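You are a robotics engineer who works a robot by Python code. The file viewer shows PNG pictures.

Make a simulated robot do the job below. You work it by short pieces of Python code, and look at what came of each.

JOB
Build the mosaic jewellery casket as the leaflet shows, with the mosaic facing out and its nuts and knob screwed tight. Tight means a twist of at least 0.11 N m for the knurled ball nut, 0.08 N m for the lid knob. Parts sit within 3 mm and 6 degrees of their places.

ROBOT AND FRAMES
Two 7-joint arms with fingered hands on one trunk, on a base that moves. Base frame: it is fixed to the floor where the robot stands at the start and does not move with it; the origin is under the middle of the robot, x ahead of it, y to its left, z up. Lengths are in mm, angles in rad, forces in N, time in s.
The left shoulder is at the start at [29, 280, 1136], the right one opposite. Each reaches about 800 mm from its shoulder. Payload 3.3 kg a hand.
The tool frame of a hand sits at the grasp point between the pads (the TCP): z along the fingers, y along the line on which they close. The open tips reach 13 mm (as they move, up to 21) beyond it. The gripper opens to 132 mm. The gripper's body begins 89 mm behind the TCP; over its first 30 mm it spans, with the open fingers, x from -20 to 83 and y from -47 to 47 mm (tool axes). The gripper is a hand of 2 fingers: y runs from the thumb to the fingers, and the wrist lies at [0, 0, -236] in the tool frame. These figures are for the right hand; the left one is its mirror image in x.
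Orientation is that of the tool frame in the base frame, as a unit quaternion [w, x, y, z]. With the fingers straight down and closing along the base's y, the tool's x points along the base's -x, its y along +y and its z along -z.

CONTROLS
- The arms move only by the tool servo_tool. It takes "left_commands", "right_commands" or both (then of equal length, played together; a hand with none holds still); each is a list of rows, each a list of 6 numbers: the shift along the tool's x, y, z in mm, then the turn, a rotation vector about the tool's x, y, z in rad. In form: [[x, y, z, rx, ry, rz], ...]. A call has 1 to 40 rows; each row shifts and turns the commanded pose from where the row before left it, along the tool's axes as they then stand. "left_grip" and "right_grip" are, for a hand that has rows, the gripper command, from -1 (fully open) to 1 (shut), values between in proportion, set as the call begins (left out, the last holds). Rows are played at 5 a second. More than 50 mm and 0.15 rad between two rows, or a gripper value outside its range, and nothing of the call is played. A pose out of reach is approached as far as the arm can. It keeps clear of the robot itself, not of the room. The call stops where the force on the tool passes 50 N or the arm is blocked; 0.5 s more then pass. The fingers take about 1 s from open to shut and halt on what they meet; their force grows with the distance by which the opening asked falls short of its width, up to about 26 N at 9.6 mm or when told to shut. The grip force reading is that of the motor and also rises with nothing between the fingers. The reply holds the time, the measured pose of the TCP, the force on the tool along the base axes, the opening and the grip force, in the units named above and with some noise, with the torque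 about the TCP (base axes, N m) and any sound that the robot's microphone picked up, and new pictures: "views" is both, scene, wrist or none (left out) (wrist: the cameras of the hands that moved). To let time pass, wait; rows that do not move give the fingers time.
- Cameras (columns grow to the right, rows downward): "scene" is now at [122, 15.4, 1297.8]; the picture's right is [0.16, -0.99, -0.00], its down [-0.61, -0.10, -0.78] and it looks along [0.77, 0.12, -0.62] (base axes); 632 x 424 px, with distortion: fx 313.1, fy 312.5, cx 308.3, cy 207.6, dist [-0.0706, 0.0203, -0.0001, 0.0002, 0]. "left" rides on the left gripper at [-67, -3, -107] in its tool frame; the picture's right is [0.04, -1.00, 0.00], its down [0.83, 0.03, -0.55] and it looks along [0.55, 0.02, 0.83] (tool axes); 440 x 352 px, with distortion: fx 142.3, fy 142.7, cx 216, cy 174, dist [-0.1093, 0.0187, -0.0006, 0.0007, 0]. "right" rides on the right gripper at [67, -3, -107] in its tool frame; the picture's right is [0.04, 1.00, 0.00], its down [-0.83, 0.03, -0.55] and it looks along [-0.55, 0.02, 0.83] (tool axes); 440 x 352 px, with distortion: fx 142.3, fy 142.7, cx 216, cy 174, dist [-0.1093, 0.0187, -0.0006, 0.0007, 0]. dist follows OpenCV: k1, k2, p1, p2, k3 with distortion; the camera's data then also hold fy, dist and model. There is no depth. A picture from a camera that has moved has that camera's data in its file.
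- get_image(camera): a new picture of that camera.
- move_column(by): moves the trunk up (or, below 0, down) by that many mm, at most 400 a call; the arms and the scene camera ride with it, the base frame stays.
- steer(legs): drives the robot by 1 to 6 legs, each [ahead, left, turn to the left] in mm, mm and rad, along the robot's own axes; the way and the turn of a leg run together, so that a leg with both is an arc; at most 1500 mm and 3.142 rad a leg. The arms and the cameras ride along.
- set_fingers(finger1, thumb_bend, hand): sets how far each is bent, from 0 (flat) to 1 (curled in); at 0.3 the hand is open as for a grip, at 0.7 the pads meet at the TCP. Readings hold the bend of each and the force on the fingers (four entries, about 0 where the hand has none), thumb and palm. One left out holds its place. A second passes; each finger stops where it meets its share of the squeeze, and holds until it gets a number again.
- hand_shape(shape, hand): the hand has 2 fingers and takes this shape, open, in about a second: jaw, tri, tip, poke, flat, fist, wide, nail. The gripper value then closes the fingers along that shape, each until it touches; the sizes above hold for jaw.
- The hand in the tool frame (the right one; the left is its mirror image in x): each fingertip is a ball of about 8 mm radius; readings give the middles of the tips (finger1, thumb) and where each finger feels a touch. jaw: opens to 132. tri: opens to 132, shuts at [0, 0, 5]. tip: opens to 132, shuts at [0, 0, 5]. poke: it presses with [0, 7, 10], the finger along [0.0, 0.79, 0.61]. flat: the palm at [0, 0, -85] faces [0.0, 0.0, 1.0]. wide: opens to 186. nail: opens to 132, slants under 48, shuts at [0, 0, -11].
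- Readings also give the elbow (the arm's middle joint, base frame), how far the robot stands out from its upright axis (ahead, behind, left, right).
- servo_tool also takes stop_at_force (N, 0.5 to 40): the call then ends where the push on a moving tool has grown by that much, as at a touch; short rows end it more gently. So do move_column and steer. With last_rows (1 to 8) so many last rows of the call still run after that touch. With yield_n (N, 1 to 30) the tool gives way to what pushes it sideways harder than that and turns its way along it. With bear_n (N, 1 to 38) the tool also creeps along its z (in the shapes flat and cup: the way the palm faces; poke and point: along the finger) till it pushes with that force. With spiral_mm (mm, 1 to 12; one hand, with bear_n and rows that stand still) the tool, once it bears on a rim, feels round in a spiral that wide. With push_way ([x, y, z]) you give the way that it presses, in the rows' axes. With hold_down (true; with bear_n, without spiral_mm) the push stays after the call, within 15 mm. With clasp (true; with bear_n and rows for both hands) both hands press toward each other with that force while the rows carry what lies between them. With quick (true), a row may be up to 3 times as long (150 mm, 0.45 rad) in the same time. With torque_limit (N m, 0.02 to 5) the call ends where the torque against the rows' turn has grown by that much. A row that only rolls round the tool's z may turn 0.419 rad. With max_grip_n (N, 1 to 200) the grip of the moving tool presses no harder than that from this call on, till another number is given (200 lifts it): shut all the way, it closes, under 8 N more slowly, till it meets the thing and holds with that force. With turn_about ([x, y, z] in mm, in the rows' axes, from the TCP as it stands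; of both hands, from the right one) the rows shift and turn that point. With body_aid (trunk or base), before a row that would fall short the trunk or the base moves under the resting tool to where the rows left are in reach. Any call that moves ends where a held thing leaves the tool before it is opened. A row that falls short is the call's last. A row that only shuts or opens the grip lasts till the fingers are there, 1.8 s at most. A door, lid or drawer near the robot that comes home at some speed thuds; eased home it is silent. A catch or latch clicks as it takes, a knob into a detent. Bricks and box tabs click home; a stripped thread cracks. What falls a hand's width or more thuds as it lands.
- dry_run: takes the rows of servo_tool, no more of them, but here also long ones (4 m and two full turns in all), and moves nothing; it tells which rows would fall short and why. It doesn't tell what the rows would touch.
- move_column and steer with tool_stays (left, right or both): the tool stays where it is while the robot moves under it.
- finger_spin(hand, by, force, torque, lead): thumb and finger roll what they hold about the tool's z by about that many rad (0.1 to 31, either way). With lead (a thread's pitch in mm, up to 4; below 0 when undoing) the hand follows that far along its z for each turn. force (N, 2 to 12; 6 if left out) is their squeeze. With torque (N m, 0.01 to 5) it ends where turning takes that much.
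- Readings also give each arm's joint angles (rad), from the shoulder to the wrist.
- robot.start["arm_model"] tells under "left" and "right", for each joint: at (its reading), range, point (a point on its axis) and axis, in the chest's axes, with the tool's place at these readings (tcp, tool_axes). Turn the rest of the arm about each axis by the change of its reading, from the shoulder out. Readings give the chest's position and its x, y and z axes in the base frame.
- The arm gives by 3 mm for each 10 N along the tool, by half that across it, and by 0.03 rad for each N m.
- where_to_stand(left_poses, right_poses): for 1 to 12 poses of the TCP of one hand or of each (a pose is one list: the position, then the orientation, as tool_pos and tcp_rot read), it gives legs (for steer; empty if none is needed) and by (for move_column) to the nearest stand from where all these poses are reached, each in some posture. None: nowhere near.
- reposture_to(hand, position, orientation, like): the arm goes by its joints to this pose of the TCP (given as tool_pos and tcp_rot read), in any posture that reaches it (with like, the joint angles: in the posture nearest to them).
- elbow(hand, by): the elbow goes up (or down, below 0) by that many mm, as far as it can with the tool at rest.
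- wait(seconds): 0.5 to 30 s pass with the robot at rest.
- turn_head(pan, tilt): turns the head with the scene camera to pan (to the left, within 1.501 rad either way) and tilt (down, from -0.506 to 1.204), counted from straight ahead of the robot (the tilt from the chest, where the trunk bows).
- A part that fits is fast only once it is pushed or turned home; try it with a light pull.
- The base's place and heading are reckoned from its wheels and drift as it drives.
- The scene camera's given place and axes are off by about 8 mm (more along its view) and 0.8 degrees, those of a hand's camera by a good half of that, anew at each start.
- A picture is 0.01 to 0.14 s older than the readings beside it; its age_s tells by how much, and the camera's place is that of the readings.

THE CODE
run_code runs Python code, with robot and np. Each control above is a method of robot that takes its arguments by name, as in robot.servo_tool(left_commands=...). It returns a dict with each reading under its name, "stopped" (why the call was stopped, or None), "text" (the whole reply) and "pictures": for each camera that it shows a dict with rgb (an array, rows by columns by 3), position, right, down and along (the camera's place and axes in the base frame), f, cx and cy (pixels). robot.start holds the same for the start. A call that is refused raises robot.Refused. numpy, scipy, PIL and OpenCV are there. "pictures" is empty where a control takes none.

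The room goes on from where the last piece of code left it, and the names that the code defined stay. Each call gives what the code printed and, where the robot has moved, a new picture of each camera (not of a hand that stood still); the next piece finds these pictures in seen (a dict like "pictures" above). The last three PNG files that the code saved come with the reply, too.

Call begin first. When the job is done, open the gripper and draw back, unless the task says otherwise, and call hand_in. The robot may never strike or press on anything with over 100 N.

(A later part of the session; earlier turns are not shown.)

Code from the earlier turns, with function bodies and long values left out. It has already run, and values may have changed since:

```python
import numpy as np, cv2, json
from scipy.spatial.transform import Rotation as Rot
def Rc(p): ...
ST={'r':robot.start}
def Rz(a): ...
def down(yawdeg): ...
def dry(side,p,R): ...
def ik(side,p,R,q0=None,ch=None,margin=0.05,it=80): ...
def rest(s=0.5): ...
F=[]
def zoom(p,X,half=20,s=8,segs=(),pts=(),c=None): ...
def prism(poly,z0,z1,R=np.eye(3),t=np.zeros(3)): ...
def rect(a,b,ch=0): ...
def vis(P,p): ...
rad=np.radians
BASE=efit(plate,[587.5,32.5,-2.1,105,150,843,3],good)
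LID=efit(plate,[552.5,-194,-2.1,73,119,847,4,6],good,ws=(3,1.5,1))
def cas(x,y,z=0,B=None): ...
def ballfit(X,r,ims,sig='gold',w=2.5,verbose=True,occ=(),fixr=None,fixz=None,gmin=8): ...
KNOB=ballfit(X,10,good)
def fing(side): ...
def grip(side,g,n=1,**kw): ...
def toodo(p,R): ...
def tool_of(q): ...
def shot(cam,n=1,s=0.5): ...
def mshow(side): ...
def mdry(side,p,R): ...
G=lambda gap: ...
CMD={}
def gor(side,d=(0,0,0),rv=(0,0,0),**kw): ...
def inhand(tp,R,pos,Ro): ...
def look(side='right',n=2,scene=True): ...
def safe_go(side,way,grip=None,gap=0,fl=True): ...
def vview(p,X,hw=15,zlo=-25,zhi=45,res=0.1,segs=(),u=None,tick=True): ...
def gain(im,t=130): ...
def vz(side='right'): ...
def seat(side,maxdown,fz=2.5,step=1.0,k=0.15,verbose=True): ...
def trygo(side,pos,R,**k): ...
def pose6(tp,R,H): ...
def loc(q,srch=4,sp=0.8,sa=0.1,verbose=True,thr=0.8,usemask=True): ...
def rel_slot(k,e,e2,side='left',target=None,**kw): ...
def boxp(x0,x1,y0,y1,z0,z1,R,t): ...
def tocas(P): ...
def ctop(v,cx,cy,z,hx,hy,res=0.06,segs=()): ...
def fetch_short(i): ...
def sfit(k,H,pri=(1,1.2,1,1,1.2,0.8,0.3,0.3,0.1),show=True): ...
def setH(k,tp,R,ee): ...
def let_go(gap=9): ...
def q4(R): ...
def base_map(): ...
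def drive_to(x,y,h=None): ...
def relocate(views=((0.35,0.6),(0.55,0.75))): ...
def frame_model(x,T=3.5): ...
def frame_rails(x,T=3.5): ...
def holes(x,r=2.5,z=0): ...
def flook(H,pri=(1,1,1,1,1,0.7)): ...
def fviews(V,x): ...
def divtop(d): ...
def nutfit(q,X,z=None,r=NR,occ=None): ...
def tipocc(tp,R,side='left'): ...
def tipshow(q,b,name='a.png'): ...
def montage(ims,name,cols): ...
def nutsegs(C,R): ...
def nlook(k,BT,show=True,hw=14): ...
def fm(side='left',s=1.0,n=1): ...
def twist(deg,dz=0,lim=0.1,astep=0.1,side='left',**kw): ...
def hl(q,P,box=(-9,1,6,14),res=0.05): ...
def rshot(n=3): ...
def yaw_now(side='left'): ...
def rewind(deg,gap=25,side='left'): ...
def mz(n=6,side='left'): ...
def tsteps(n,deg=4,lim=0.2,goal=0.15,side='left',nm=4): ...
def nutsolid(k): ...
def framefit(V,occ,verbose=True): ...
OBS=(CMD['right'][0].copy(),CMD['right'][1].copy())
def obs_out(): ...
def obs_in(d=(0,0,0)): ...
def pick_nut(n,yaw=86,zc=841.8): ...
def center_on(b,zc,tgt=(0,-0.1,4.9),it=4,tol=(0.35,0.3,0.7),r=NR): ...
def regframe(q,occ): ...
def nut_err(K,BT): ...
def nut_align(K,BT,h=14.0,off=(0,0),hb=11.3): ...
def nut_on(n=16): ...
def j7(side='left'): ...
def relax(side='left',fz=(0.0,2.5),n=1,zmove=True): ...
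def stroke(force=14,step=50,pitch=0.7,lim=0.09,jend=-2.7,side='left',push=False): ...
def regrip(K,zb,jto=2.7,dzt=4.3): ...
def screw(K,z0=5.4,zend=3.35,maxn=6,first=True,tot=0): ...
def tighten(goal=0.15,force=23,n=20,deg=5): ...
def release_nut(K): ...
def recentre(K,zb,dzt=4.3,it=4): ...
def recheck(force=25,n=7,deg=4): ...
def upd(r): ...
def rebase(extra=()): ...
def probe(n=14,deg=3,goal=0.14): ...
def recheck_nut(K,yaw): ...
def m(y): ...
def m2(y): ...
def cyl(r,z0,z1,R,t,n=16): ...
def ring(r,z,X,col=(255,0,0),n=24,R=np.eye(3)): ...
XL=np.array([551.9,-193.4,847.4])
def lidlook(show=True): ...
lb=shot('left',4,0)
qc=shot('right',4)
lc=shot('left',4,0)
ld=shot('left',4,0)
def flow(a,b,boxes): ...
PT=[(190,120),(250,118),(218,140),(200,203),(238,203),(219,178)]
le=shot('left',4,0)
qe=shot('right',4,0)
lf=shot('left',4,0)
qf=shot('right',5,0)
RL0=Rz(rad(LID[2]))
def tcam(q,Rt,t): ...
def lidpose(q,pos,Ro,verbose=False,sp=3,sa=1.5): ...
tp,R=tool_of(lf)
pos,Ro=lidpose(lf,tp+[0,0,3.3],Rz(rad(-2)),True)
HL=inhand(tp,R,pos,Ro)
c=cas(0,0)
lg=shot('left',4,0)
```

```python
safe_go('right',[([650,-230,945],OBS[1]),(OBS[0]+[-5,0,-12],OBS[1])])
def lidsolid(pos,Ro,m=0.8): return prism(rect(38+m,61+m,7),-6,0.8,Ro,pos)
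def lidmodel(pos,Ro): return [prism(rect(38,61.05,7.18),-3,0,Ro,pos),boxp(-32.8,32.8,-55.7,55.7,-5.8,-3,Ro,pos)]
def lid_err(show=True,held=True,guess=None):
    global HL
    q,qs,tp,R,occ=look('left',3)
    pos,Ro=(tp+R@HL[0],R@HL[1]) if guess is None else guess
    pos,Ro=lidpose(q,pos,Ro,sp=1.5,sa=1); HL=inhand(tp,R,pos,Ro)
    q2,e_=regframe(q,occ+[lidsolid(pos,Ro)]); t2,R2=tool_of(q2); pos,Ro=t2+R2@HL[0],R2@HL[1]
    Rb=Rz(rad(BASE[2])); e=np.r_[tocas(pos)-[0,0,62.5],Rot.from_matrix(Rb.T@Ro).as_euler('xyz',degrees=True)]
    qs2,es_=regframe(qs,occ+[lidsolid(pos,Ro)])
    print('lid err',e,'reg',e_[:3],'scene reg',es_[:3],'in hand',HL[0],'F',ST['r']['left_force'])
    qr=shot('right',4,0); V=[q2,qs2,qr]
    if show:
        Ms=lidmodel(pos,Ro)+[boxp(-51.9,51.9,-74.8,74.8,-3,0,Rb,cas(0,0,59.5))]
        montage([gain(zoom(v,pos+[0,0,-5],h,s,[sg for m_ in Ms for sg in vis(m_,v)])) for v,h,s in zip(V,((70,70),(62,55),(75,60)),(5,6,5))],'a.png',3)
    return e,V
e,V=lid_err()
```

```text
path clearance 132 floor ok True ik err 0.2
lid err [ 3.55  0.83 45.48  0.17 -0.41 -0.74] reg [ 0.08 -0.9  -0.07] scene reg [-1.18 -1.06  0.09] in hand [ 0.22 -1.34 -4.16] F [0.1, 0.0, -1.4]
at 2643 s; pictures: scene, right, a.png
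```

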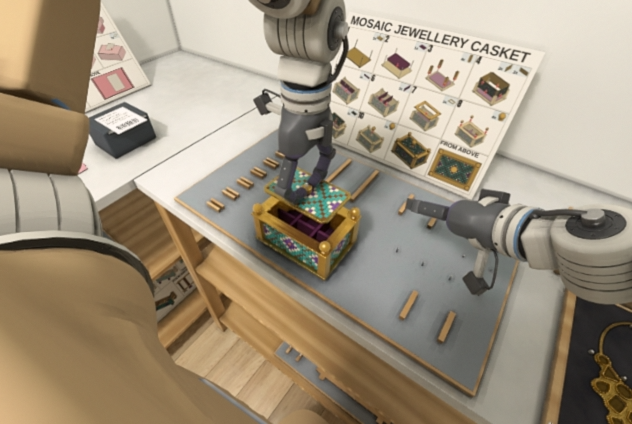

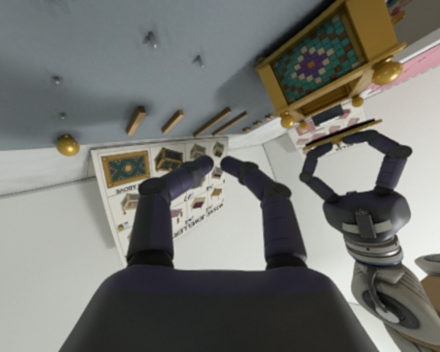

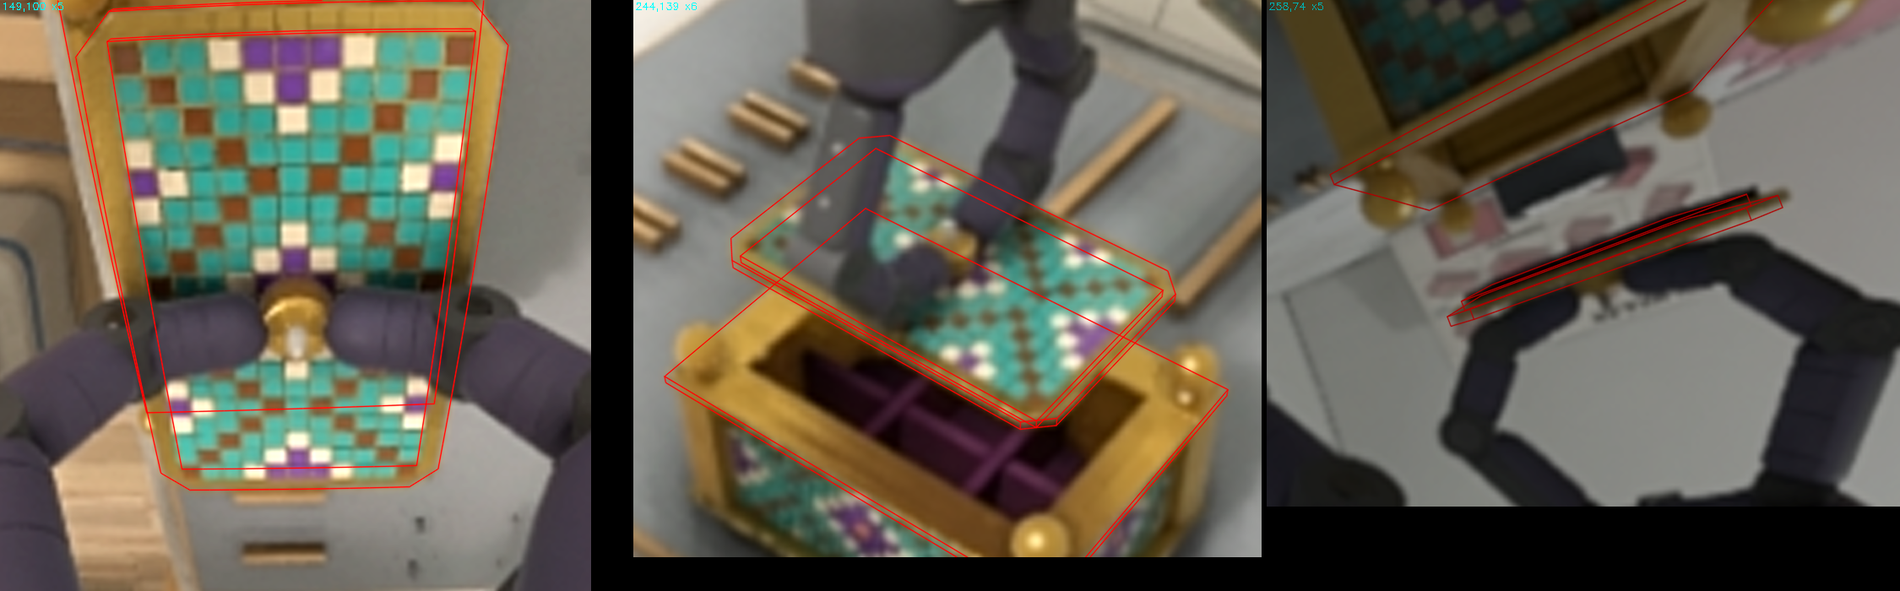

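```python
TG=lambda:(cas(0,0,62.5),Rz(rad(BASE[2])))
rel_slot('D',e,np.array([0,0,26,0,0,0.]),target=TG(),step=4)
e,V=lid_err(False)
rel_slot('D',e,np.array([0,0,12,0,0,0.]),target=TG(),step=2.5,stop_at_force=2.5)
e,V=lid_err()
```

```text
lid err [-0.43 -0.95 27.12  0.09 -0.1  -0.29] reg [ 0.08 -0.96 -0.79] scene reg [-1.06 -1.   -0.03] in hand [ 0.21 -1.34 -4.17] F [-0.4, -0.3, -1.8]
lid err [ 0.9  -0.31 11.94 -0.03  0.06  0.22] reg [-0.57 -0.75 -0.66] scene reg [-1.5  -1.16  0.07] in hand [ 0.24 -1.35 -4.1 ] F [0.5, 0.5, -1.2]
at 2647 s; pictures: scene, left, a.png
```

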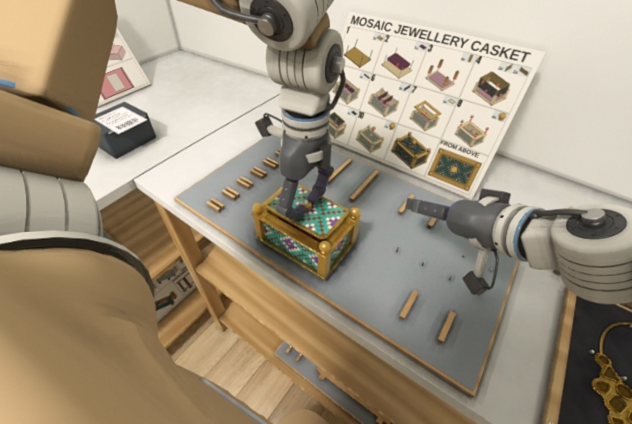

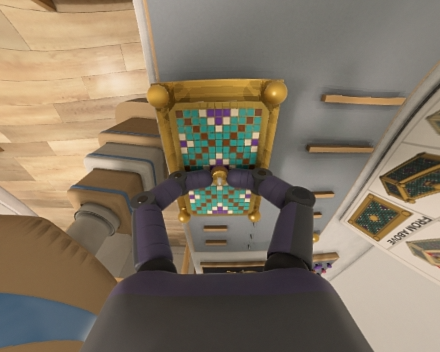

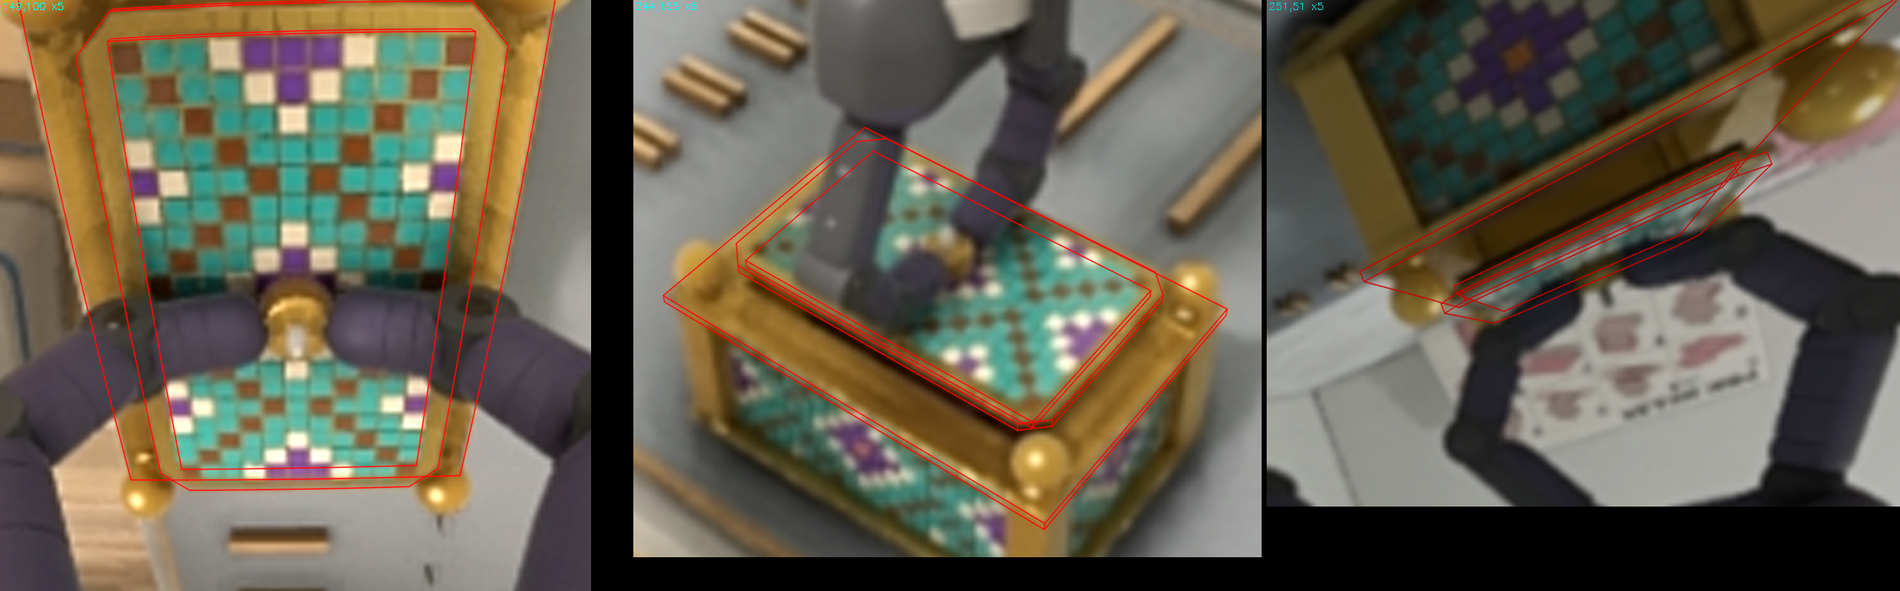

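```python
rel_slot('D',e,np.array([0.15,0,5.5,0,0,0.05]),target=TG(),step=1.5,stop_at_force=2.5)
for i in range(4):
    e,V=lid_err(False)
    if abs(e[:2]).max()<0.3 and abs(e[5])<0.25: break
    rel_slot('D',e,np.r_[e[:2]*0.25,8,0,0,e[5]*0.25],target=TG(),step=2)
    gor('left',[0,0,-2.6],step=1.3,stop_at_force=2.5)
qr=V[2]
u=Rz(rad(BASE[2]))@[1,0,0]
montage([gain(vview(qr,cas(0,-56,59.5),50,-10,18,0.06,u=u))],'a.png',1)
```

```text
lid err [ 0.31  0.01  5.65 -0.11  0.09  0.25] reg [-0.31 -1.84 -0.84] scene reg [-1.98 -1.33  0.21] in hand [ 0.27 -1.35 -4.05] F [-0.2, 0.4, -2.6]
lid err [-0.05  0.59  4.58 -0.12  0.19 -0.3 ] reg [-1.08 -0.9  -0.29] scene reg [-1.9  -1.33  0.22] in hand [ 0.25 -1.35 -4.09] F [-0.4, 0.1, -0.6]
lid err [-0.25  0.19  4.85  0.24 -0.1  -0.3 ] reg [-0.59 -0.9  -0.31] scene reg [-1.88 -1.33  0.22] in hand [ 0.2  -1.32 -4.25] F [-0.4, -0.6, -1.6]
lid err [-0.55 -0.71  5.81  0.09 -0.07  0.15] reg [-0.57 -0.98 -0.1 ] scene reg [-1.87 -1.35  0.2 ] in hand [ 0.25 -1.35 -4.09] F [-0.1, -0.7, -1.8]
at 2656 s; pictures: scene, left, a.png
```

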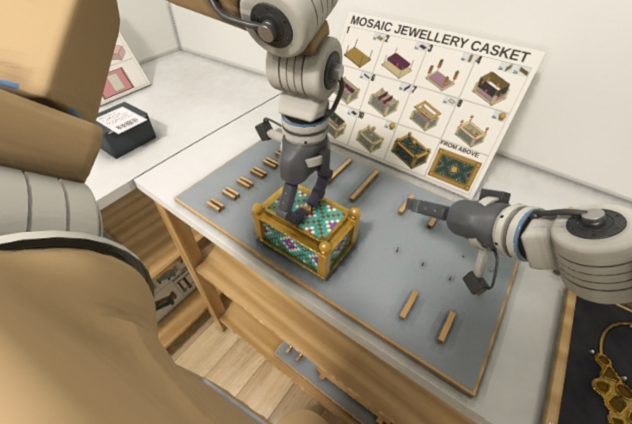

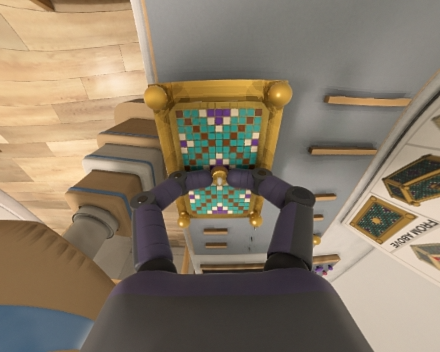

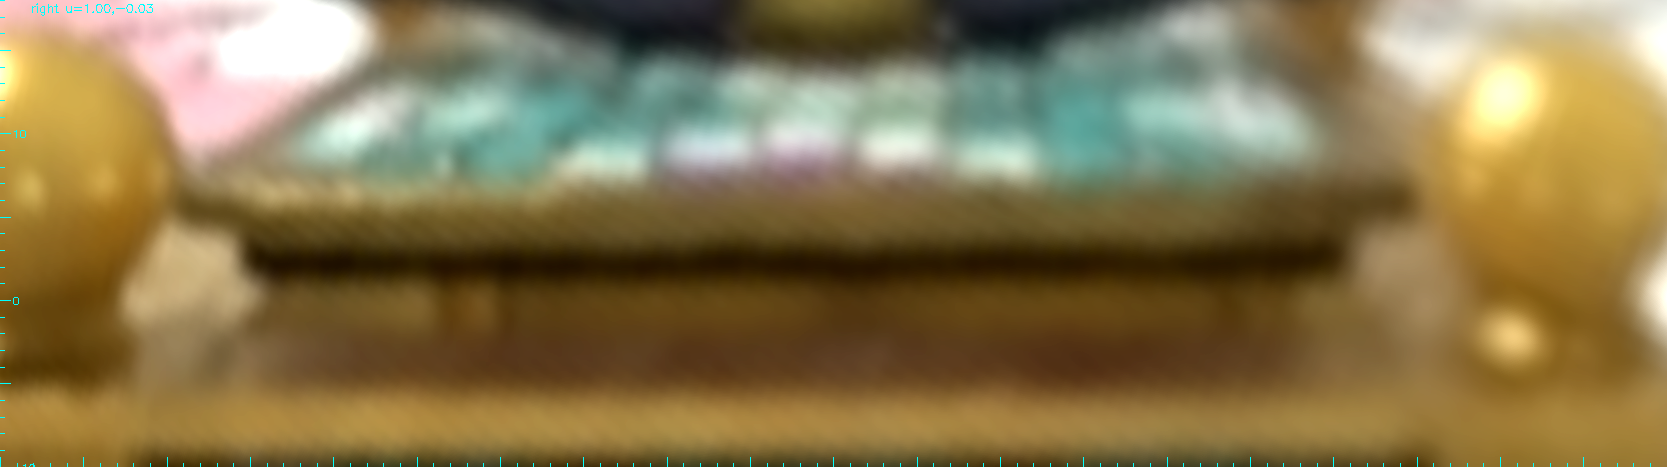

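```python
gor('left',[0.4,0.45,2]); gor('left',[0,0,-3.5],step=1.2,stop_at_force=2.5)
e,V=lid_err(False)
z,f=seat('left',5.5,fz=0.5,step=0.6)
e,V=lid_err(False); print(mz(6)); fing('left')
montage([gain(vview(V[2],cas(0,-56,59.5),50,-10,18,0.06,u=u))],'a.png',1)
```

```text
lid err [ 0.7   0.22  3.69 -0.05 -0.08  0.15] reg [-0.35 -0.95 -1.16] scene reg [-1.88 -1.3   0.2 ] in hand [ 0.28 -1.36 -4.02] F [0.5, -0.6, -0.9]
seat: went 2.4 F [-1.8 -0.5  1.1] gap 8.7
lid err [0.54 0.7  0.91 0.39 0.25 0.07] reg [-0.65 -0.57 -0.22] scene reg [-1.88 -1.22  0.17] in hand [ 0.19 -1.3  -2.9 ] F [-2.3, -1.6, 1.7]
(array([ 0.01,  0.02, -0.01]), array([-1.3, -0.9,  1.4]))
nail 8.7 [[-0.6, 11.9, -11.2], [-0.2, -13.6, -10.5]] [0.73, 0.57] 9.9 [8.9, 0.1, 0.0, 0.0, 7.8, 0.1]
at 2667 s; pictures: scene, left, a.png
```

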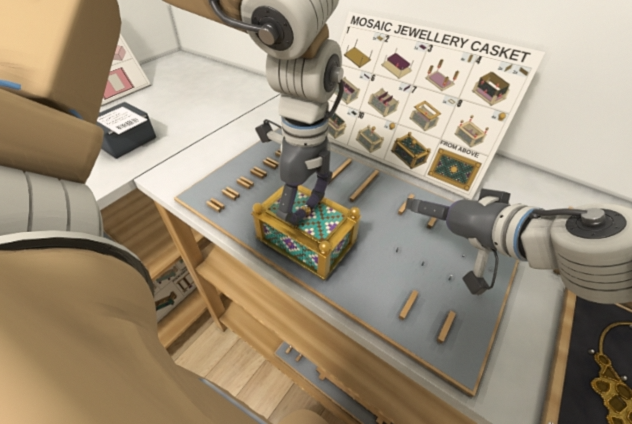

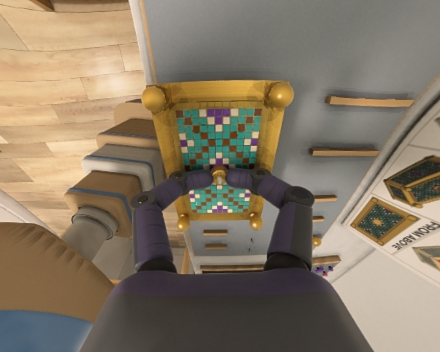

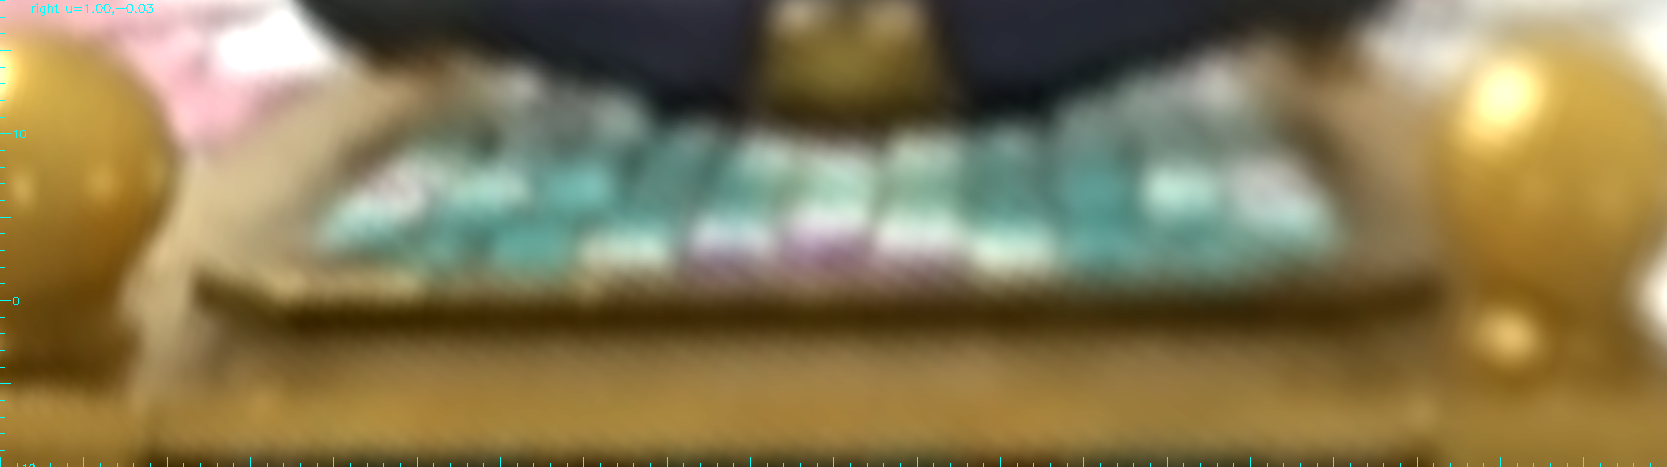

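```python
gor('left',[-0.5,-0.45,0]); print(mz(4))
z,f=seat('left',2.0,fz=4,step=0.4)
e,V=lid_err(False); print(mz(6)); fing('left')
```

```text
(array([-0.01,  0.01,  0.01]), array([0.5, 0.9, 2.1]))
seat: went 0.8 F [-1.5 -1.2  4.7] gap 9.0
lid err [-0.25  0.71  0.83  0.46  0.    0.08] reg [ 0.14 -1.33 -0.8 ] scene reg [-1.86 -1.26  0.19] in hand [ 0.17 -1.07 -3.44] F [-0.2, -1.3, 3.5]
(array([-0.  ,  0.02,  0.  ]), array([-0.2, -0.9,  3.4]))
nail 9.6 [[-0.6, 11.9, -11.2], [0.2, -13.2, -11.8]] [0.73, 0.56] 10.1 [9.6, 0.0, 0.0, 0.0, 9.6, 0.0]
at 2676 s; pictures: scene
```

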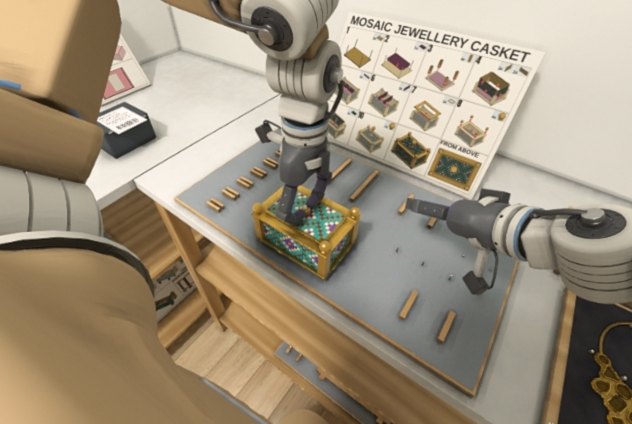

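```python
gor('left',[0,0,1.0])
grip('left',1,max_grip_n=4); rest(); grip('left',1,max_grip_n=2); rest()
grip('left',G(28)); rest(0.8); fing('left'); mshow('left')
gor('left',[0,0,16],step=2); gor('left',[0,0,40],step=8)
CMD['left']=vz('left')
trygo('left',cas(35,0,135),down(178),step=15)
q,qs,tp,R,occ=look('left',4)
g=(cas(0,0,63.2),Rz(rad(BASE[2])))
q2,e_=regframe(q,occ+[lidsolid(*g)]); pos,Ro=lidpose(q2,*g,verbose=True)
print('lid',tocas(pos),Rot.from_matrix(g[1].T@Ro).as_euler('xyz',degrees=True),e_)
qr=shot('right',5,0)
montage([ctop(q2,0,0,62,60,84,0.16),gain(vview(qr,cas(0,-56,59.5),58,-14,30,0.12,u=u))],'a.png',1)
```

```text
nail 27.2 [[0.2, 22.1, -10.3], [0.2, -23.0, -12.0]] [0.66, 0.5] 0.1 [0.1, 0.1, 0.0, 0.0, 0.0, 0.1]
t=2680.6 left p=[573.4   39.94 903.8 ] ypr=[89.08  0.08  0.24] F=[0.0, -0.2, 0.0] M=[-0.01, 0.06, 0.0] gap=27.2 gf=0.1 stop=None
loc left 7 d [ 1.05 -0.74  1.13] [ 0.12  0.24 -0.17] med 0.06
lid [-0.27  0.43 62.24] [-0.12 -0.24  0.17] [-1.12 -0.29 -0.18 -0.01  0.04  0.04]
at 2688 s; pictures: scene, left, a.png
```

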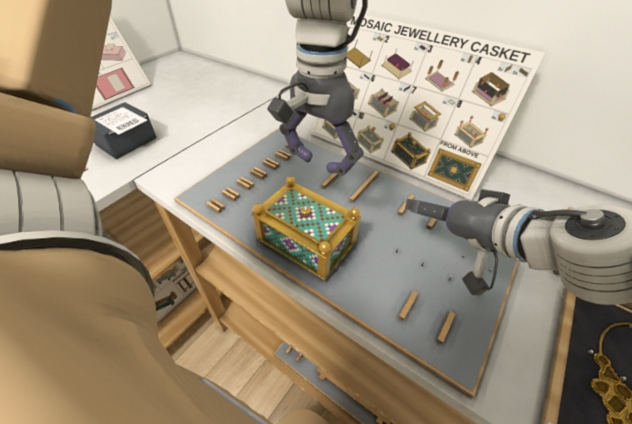

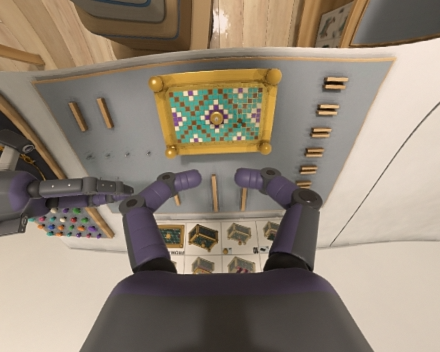

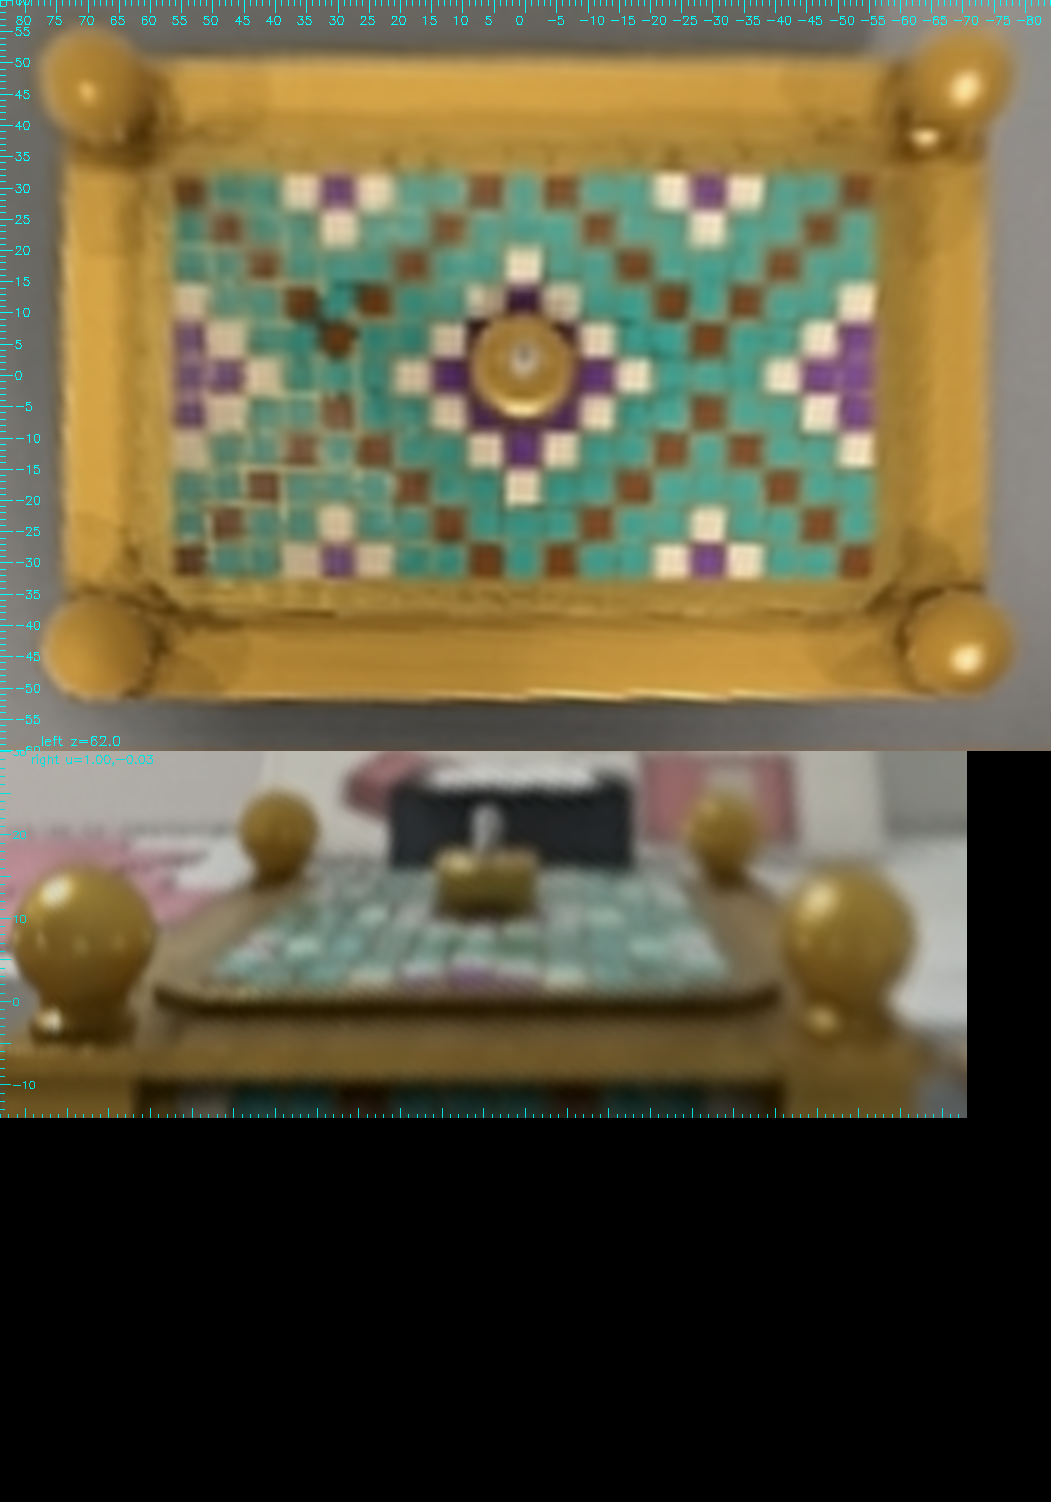

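```python
LP=(pos.copy(),Ro.copy())
Rt=Ro@RL0.T
F[:]=[f for f in F if not f['name'].startswith('nl')]
for f in list(F):
    if f['name'].startswith('lid'):
        g_=dict(f); g_['name']='nl'+f['name'][3:]; g_['X']=pos+Rt@(f['X']-XL); g_['u']=Rt@f['u']; g_['v']=Rt@f['v']; g_['on']=True; F.append(g_)
safe_go('right',[(OBS[0]+[-5,-40,25],OBS[1]),(np.array([630,-390,990.]),OBS[1])])
def tilted(yaw,az,th):
    a=np.array([np.cos(rad(az)),np.sin(rad(az)),0]); return Rot.from_rotvec(np.cross([0,0,-1.],a)*rad(th)).as_matrix()@down(yaw)
K0=np.array(KNOB[:3])
print(dry('left',*toodo(K0+[0,0,5],down(153)))[:600])
for yaw in (153,-27):
  for th in (15,20,25,30):
    R=tilted(yaw,-27,th); print(yaw,th,R[:,2],mdry('left',K0-R@[0,0,5],R)[:130])
print(robot.where_to_stand(left_poses=[list(map(float,np.r_[toodo(K0+[0,0,5],down(153))[0],Rot.from_matrix(toodo(K0,down(153))[1]).as_quat()[[3,0,1,2]]]))])['text'])
```

```text
path clearance 104 floor ok True ik err 0.0
left hand would fall short: row 7, 8, 9 (row 7: joint 3 at its end (1 is at the shoulder); short by 17.0 mm and 0.017 rad; no clear posture reaches the last pose from here; it does with the base 100.0 mm ahead and 0.0 to the left; it does with the tool turned by [0.157, -0.506, 0.0] rad about the base axes; with body_aid the robot looks for a place from which the rows are in reach)
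left fingertips at the last pose, as now bent (base frame): [[791.0, -230.0, 861.0], [812.0, -189.0, 864.0]]
153 15 [ 0.23 -0.12 -0.97] every row is in reach
153 20 [ 0.3  -0.16 -0.94] every row is in reach
153 25 [ 0.38 -0.19 -0.91] every row is in reach
153 30 [ 0.45 -0.23 -0.87] every row is in reach
-27 15 [ 0.23 -0.12 -0.97] left hand would fall short: row 22, 23 (row 22: joint 7 at its end (1 is at the shoulder); short by 12.0 mm and 0.087 rad; another
-27 20 [ 0.3  -0.16 -0.94] left hand would fall short: row 19, 20 (row 19: joint 5, 7 at its end (1 is at the shoulder); short by 5.0 mm and 0.052 rad; anoth
-27 25 [ 0.38 -0.19 -0.91] left hand would fall short: row 19, 20, 21, 22, 23 (row 19: joint 5, 7 at its end (1 is at the shoulder); short by 10.0 mm and 0.0
-27 30 [ 0.45 -0.23 -0.87] left hand would fall short: row 19, 20, 21, 22, 23 (row 19: joint 5, 7 at its end (1 is at the shoulder); short by 6.0 mm and 0.07
legs: [[0.0, 0.0, -0.524]]
by: 0.0
at 2692 s; pictures: scene, right
```

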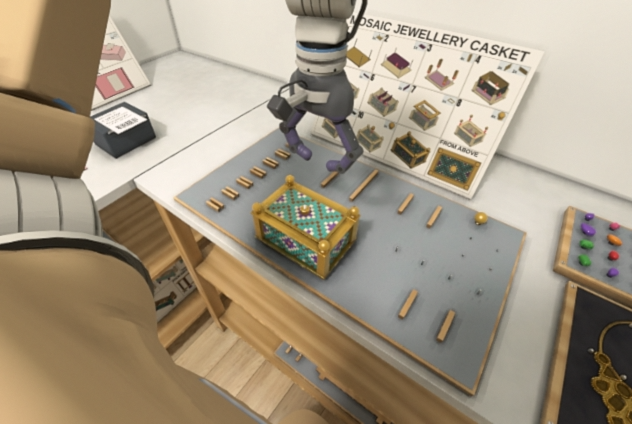

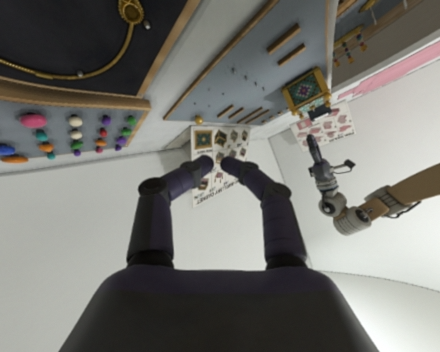

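```python
r=upd(robot.hand_shape(shape='tip',hand='left')); grip('left',G(34)); rest()
RK=tilted(153,-27,24)
p1=K0-RK@[0,0,5]+[-25,12,90]
print(mdry('left',p1,RK))
safe_go('left',[(np.array([680,-60,975.]),tilted(160,-27,12)),(p1,RK)],gap=34)
q=loc(shot('left',4)); qs=loc(shot('scene',3,0)); KV=[q,qs]
p2=K0-RK@[0,0,5]+[-8,4,35]
safe_go('left',[(p2,RK)],gap=34,fl=False)
q=loc(shot('left',4)); KV.append(q)
b=ballfit(K0,10,KV,gmin=6)
montage([gain(vview(v,b[:3],16,-22,16,0.08,ring(b[3],0,b[:3]))) for v in KV]+[gain(zoom(q,b[:3],(30,26),9))],'a.png',4)
```

```text
every row is in reach
path clearance 160 floor ok True ik err 0.3
loc left 3 d [0.86 0.48 0.72] [ 0.15  0.02 -0.06] med 0.13
loc scene 17 d [ 0.56 -0.28  0.98] [-0.    0.07 -0.01] med 0.1
path clearance 164 floor ok True ik err 0.0
loc left 1 d [-0.05  0.12  0.04] [ 0.   -0.    0.01] med 0.0
ball [ 798.29 -210.68  846.41   10.63] 66 0.21
at 2702 s; pictures: scene, left, a.png
```

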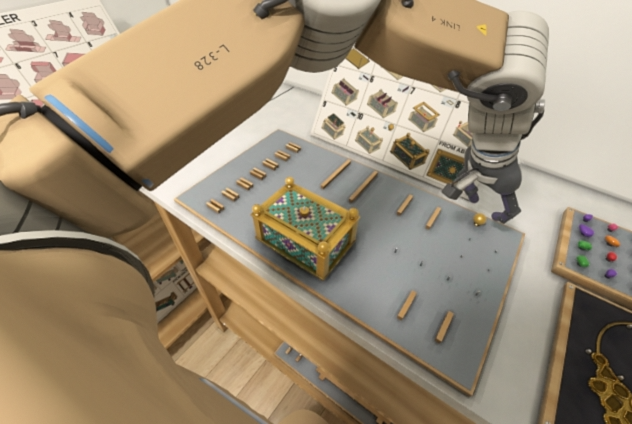

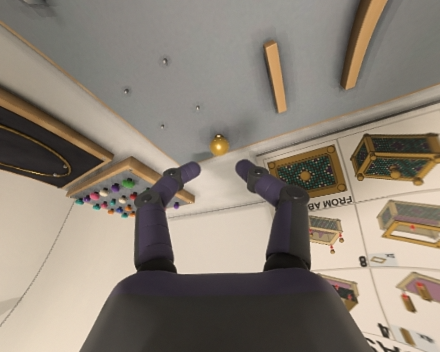

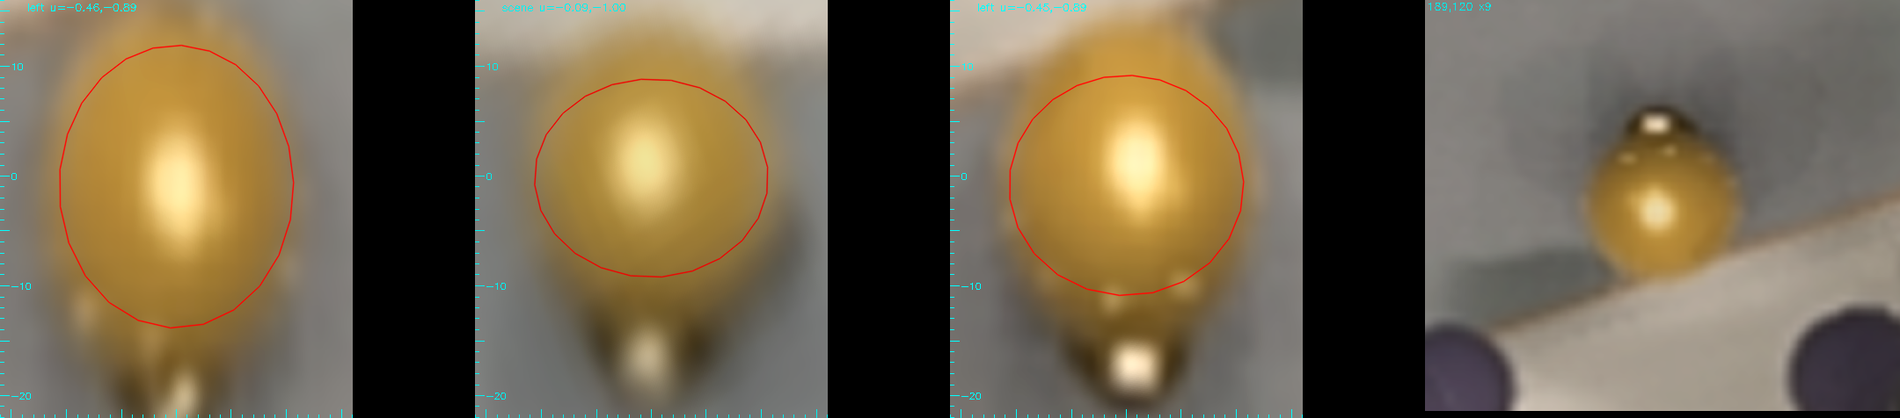

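```python
KR=10.65; KZ=846.4
q=loc(shot('left',3),verbose=False); tp,R=tool_of(q); b,bt=nutfit(q,b[:3],KZ,r=KR); print(b,bt)
gor('left',R@(bt-[0,-0.1,4.9])+[0,0,8],step=6,stop_at_force=3)
gor('left',[0,0,-8],step=2,stop_at_force=3)
q,b,bt=center_on(b,KZ,it=5,r=KR); i0=tipshow(q,b); qs=loc(shot('scene',3,0),verbose=False)
b_free=ballfit(b[:3],KR,[dict(q,open=False),qs],occ=tipocc(*tool_of(q)),gmin=6)
tp,R=tool_of(q); print('two-view in tool',R.T@(b_free[:3]-tp)); fing('left')
montage([i0,gain(zoom(qs,b[:3],(30,26),12,pts=[b[:3]]))],'a.png',2)
```

```text
[ 798.46 -211.07  846.4    10.82] [-5.98 -2.42 43.5 ]
tcp [ 796.48 -209.86  851.43] ball [ 798.33 -211.09  846.4    10.89] in tool [-0.03  0.2   5.49] [ 0.03  0.07 -0.05]
ball [ 797.69 -210.77  846.96   10.74] 42 0.08
two-view in tool [-0.45  0.21  4.69]
tip 33.9 [[-0.1, 25.1, 5.1], [-0.4, -26.0, 5.2]] [0.6, 0.6] 0.1 [0.0, 0.0, 0.0, 0.0, 0.1, 0.1]
at 2706 s; pictures: scene, left, a.png
```

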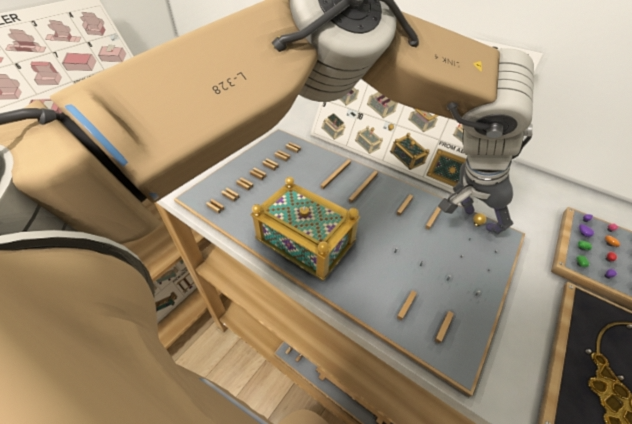

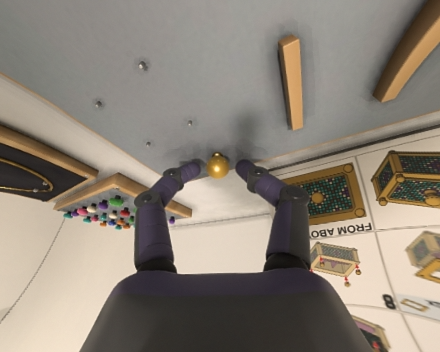

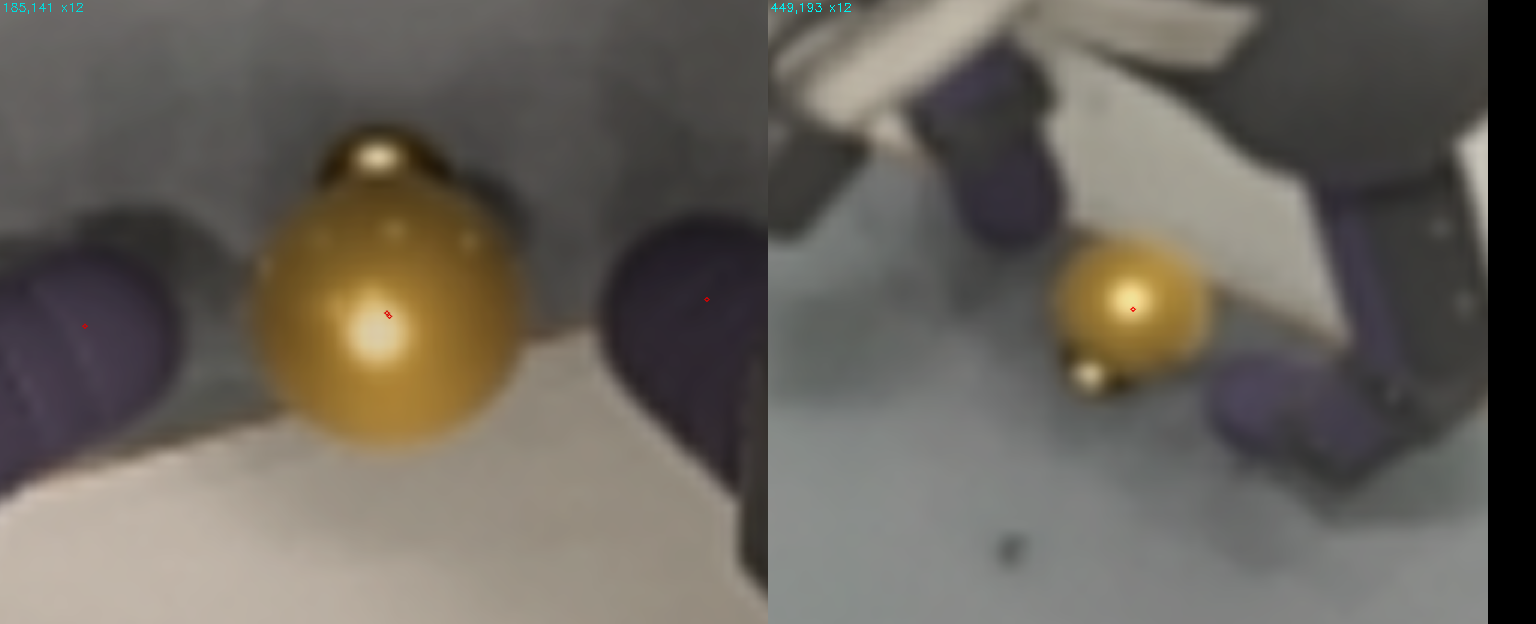

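```python
KR=10.8; RG=tool_of(q)[1].copy()
grip('left',1,max_grip_n=6); rest(); mshow('left'); fing('left')
q=loc(shot('left',3),verbose=False); b1,bt1=nutfit(q,b[:3],846.7,r=KR); i1=tipshow(q,b1)
gor('left',[0,0,14],step=2,stop_at_force=5); rest(); mshow('left'); fing('left'); print(mz(6))
q=loc(shot('left',3),verbose=False); tp,R=tool_of(q); b2,bt2=nutfit(q,tp+R@bt1,r=KR); print(bt1,bt2); i2=tipshow(q,b2)
qs=loc(shot('scene',3,0),verbose=False)
montage([i1,i2,gain(zoom(qs,b2[:3],(30,26),12,pts=[b2[:3]]))],'a.png',3)
```

```text
t=2708.3 left p=[ 798.44 -210.04  850.7 ] ypr=[152.97  24.09   0.49] F=[0.1, -1.1, 0.4] M=[-0.02, 0.0, -0.01] gap=18.9 gf=6.1 stop=None
tip 18.9 [[0.5, 17.5, 4.9], [-0.1, -16.3, 5.5]] [0.64, 0.65] 6.1 [5.1, 0.0, 0.0, 0.1, 5.1, 0.0]
t=2711.0 left p=[ 797.54 -209.94  864.7 ] ypr=[152.98  23.87   0.55] F=[0.0, -0.1, 0.5] M=[0.02, 0.0, 0.01] gap=18.9 gf=5.8 stop=None
tip 18.9 [[0.5, 17.5, 4.9], [-0.1, -16.3, 5.5]] [0.64, 0.65] 5.8 [5.1, 0.0, 0.0, 0.1, 5.1, 0.1]
(array([0., 0., 0.]), array([ 0. , -0.2, -0.5]))
[-0.27  0.98  4.84] [-0.18  0.98  4.88]
at 2715 s; pictures: scene, left, a.png
```

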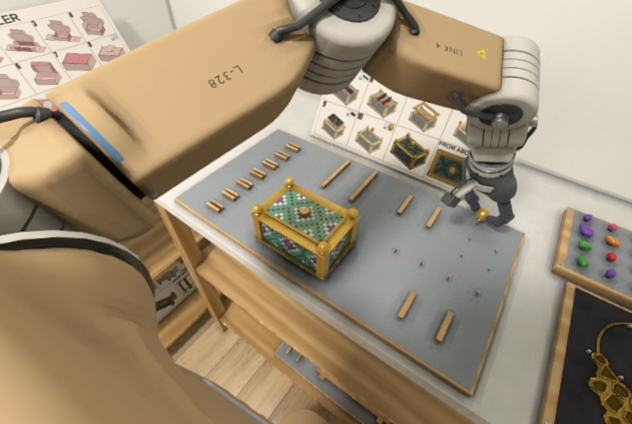

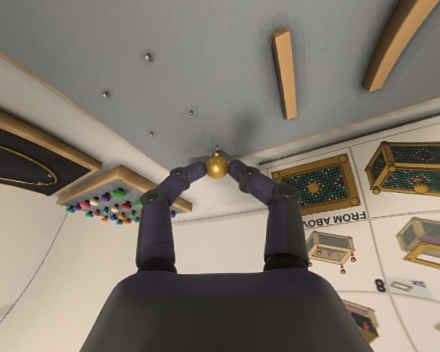

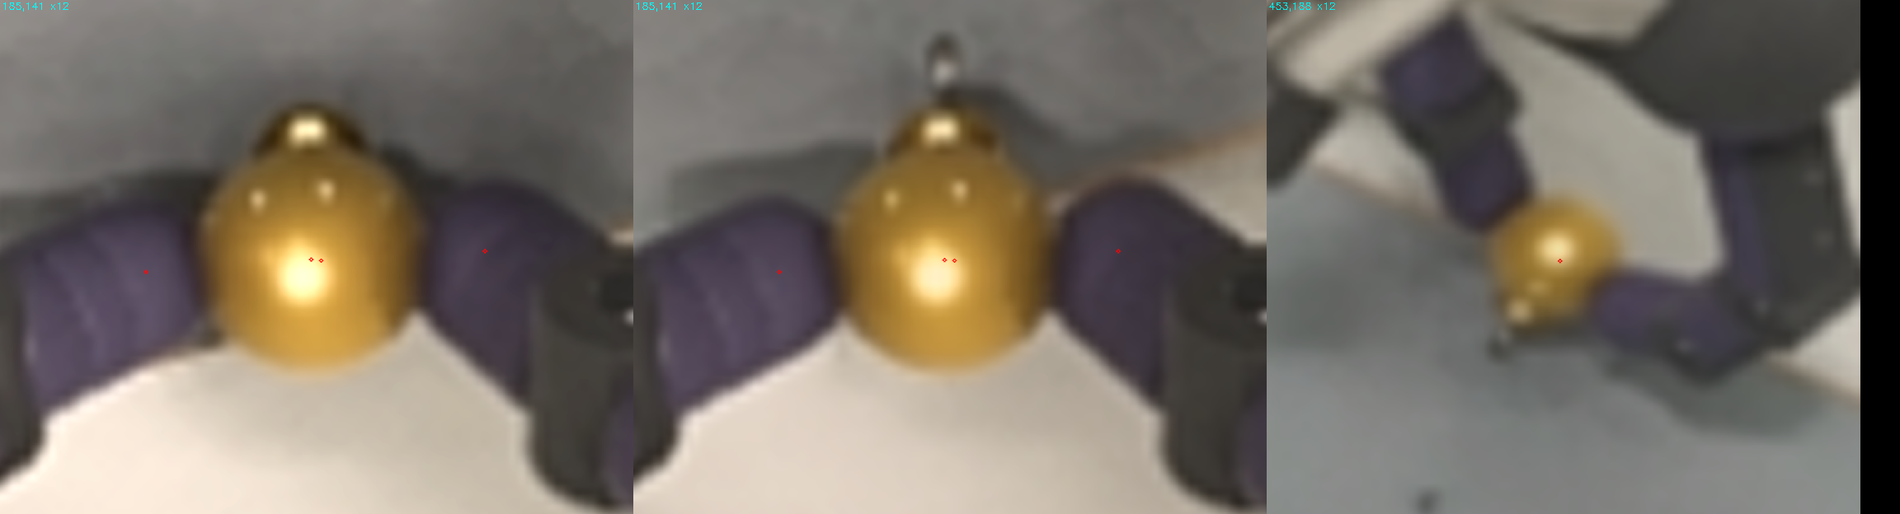

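```python
BT=(bt1+bt2)/2; AX=RG.T@[0,0,1.]   # knob axis (up) in the tool
gor('left',[-25,12,60],step=10)
S0=LP[0]+[0,0,16.3]; print(S0)
for dy in (0,-30,-63,27,60):
    R=Rz(rad(dy))@CMD['left'][1]; t=S0+[0,0,15.8]-R@BT
    qq,e_,elb=ik('left',*toodo(t,R),np.array(ST['r']['left_joint angles']),margin=0.02,it=80)
    print(dy,mdry('left',t,R)[:100],qq,e_,elb)
```

```text
[575.21  40.44 922.3 ]
0 left hand would fall short: row 8 (row 8: joint 3, 4 at its end (1 is at the shoulder); short by 11. [ 2.77  1.05 -2.55  2.49 -1.02  0.05  1.01] 7.691160396719984 [ 400.24  278.96 1272.61]
-30 every row is in reach [ 2.55  1.32 -2.22  2.36 -1.18  0.23  0.28] 0.0014112546484550805 [ 392.42  311.93 1203.58]
-63 every row is in reach [ 2.53  1.2  -2.35  2.1  -1.11  0.51 -0.43] 0.01591078801861774 [ 410.96  295.74 1224.34]
27 left hand would fall short: row 8 (row 8: joint 3, 4 at its end (1 is at the shoulder); short by 29. [ 2.72  0.7  -2.55  2.49 -0.96  0.02  1.7 ] 15.94155453871498 [ 427.9   202.4  1334.33]
60 every row is in reach [ 2.55  0.48 -2.32  2.49 -1.17  0.1   2.52] 0.29977365327034633 [ 464.34  134.03 1340.99]
at 2716 s; pictures: scene, left
```

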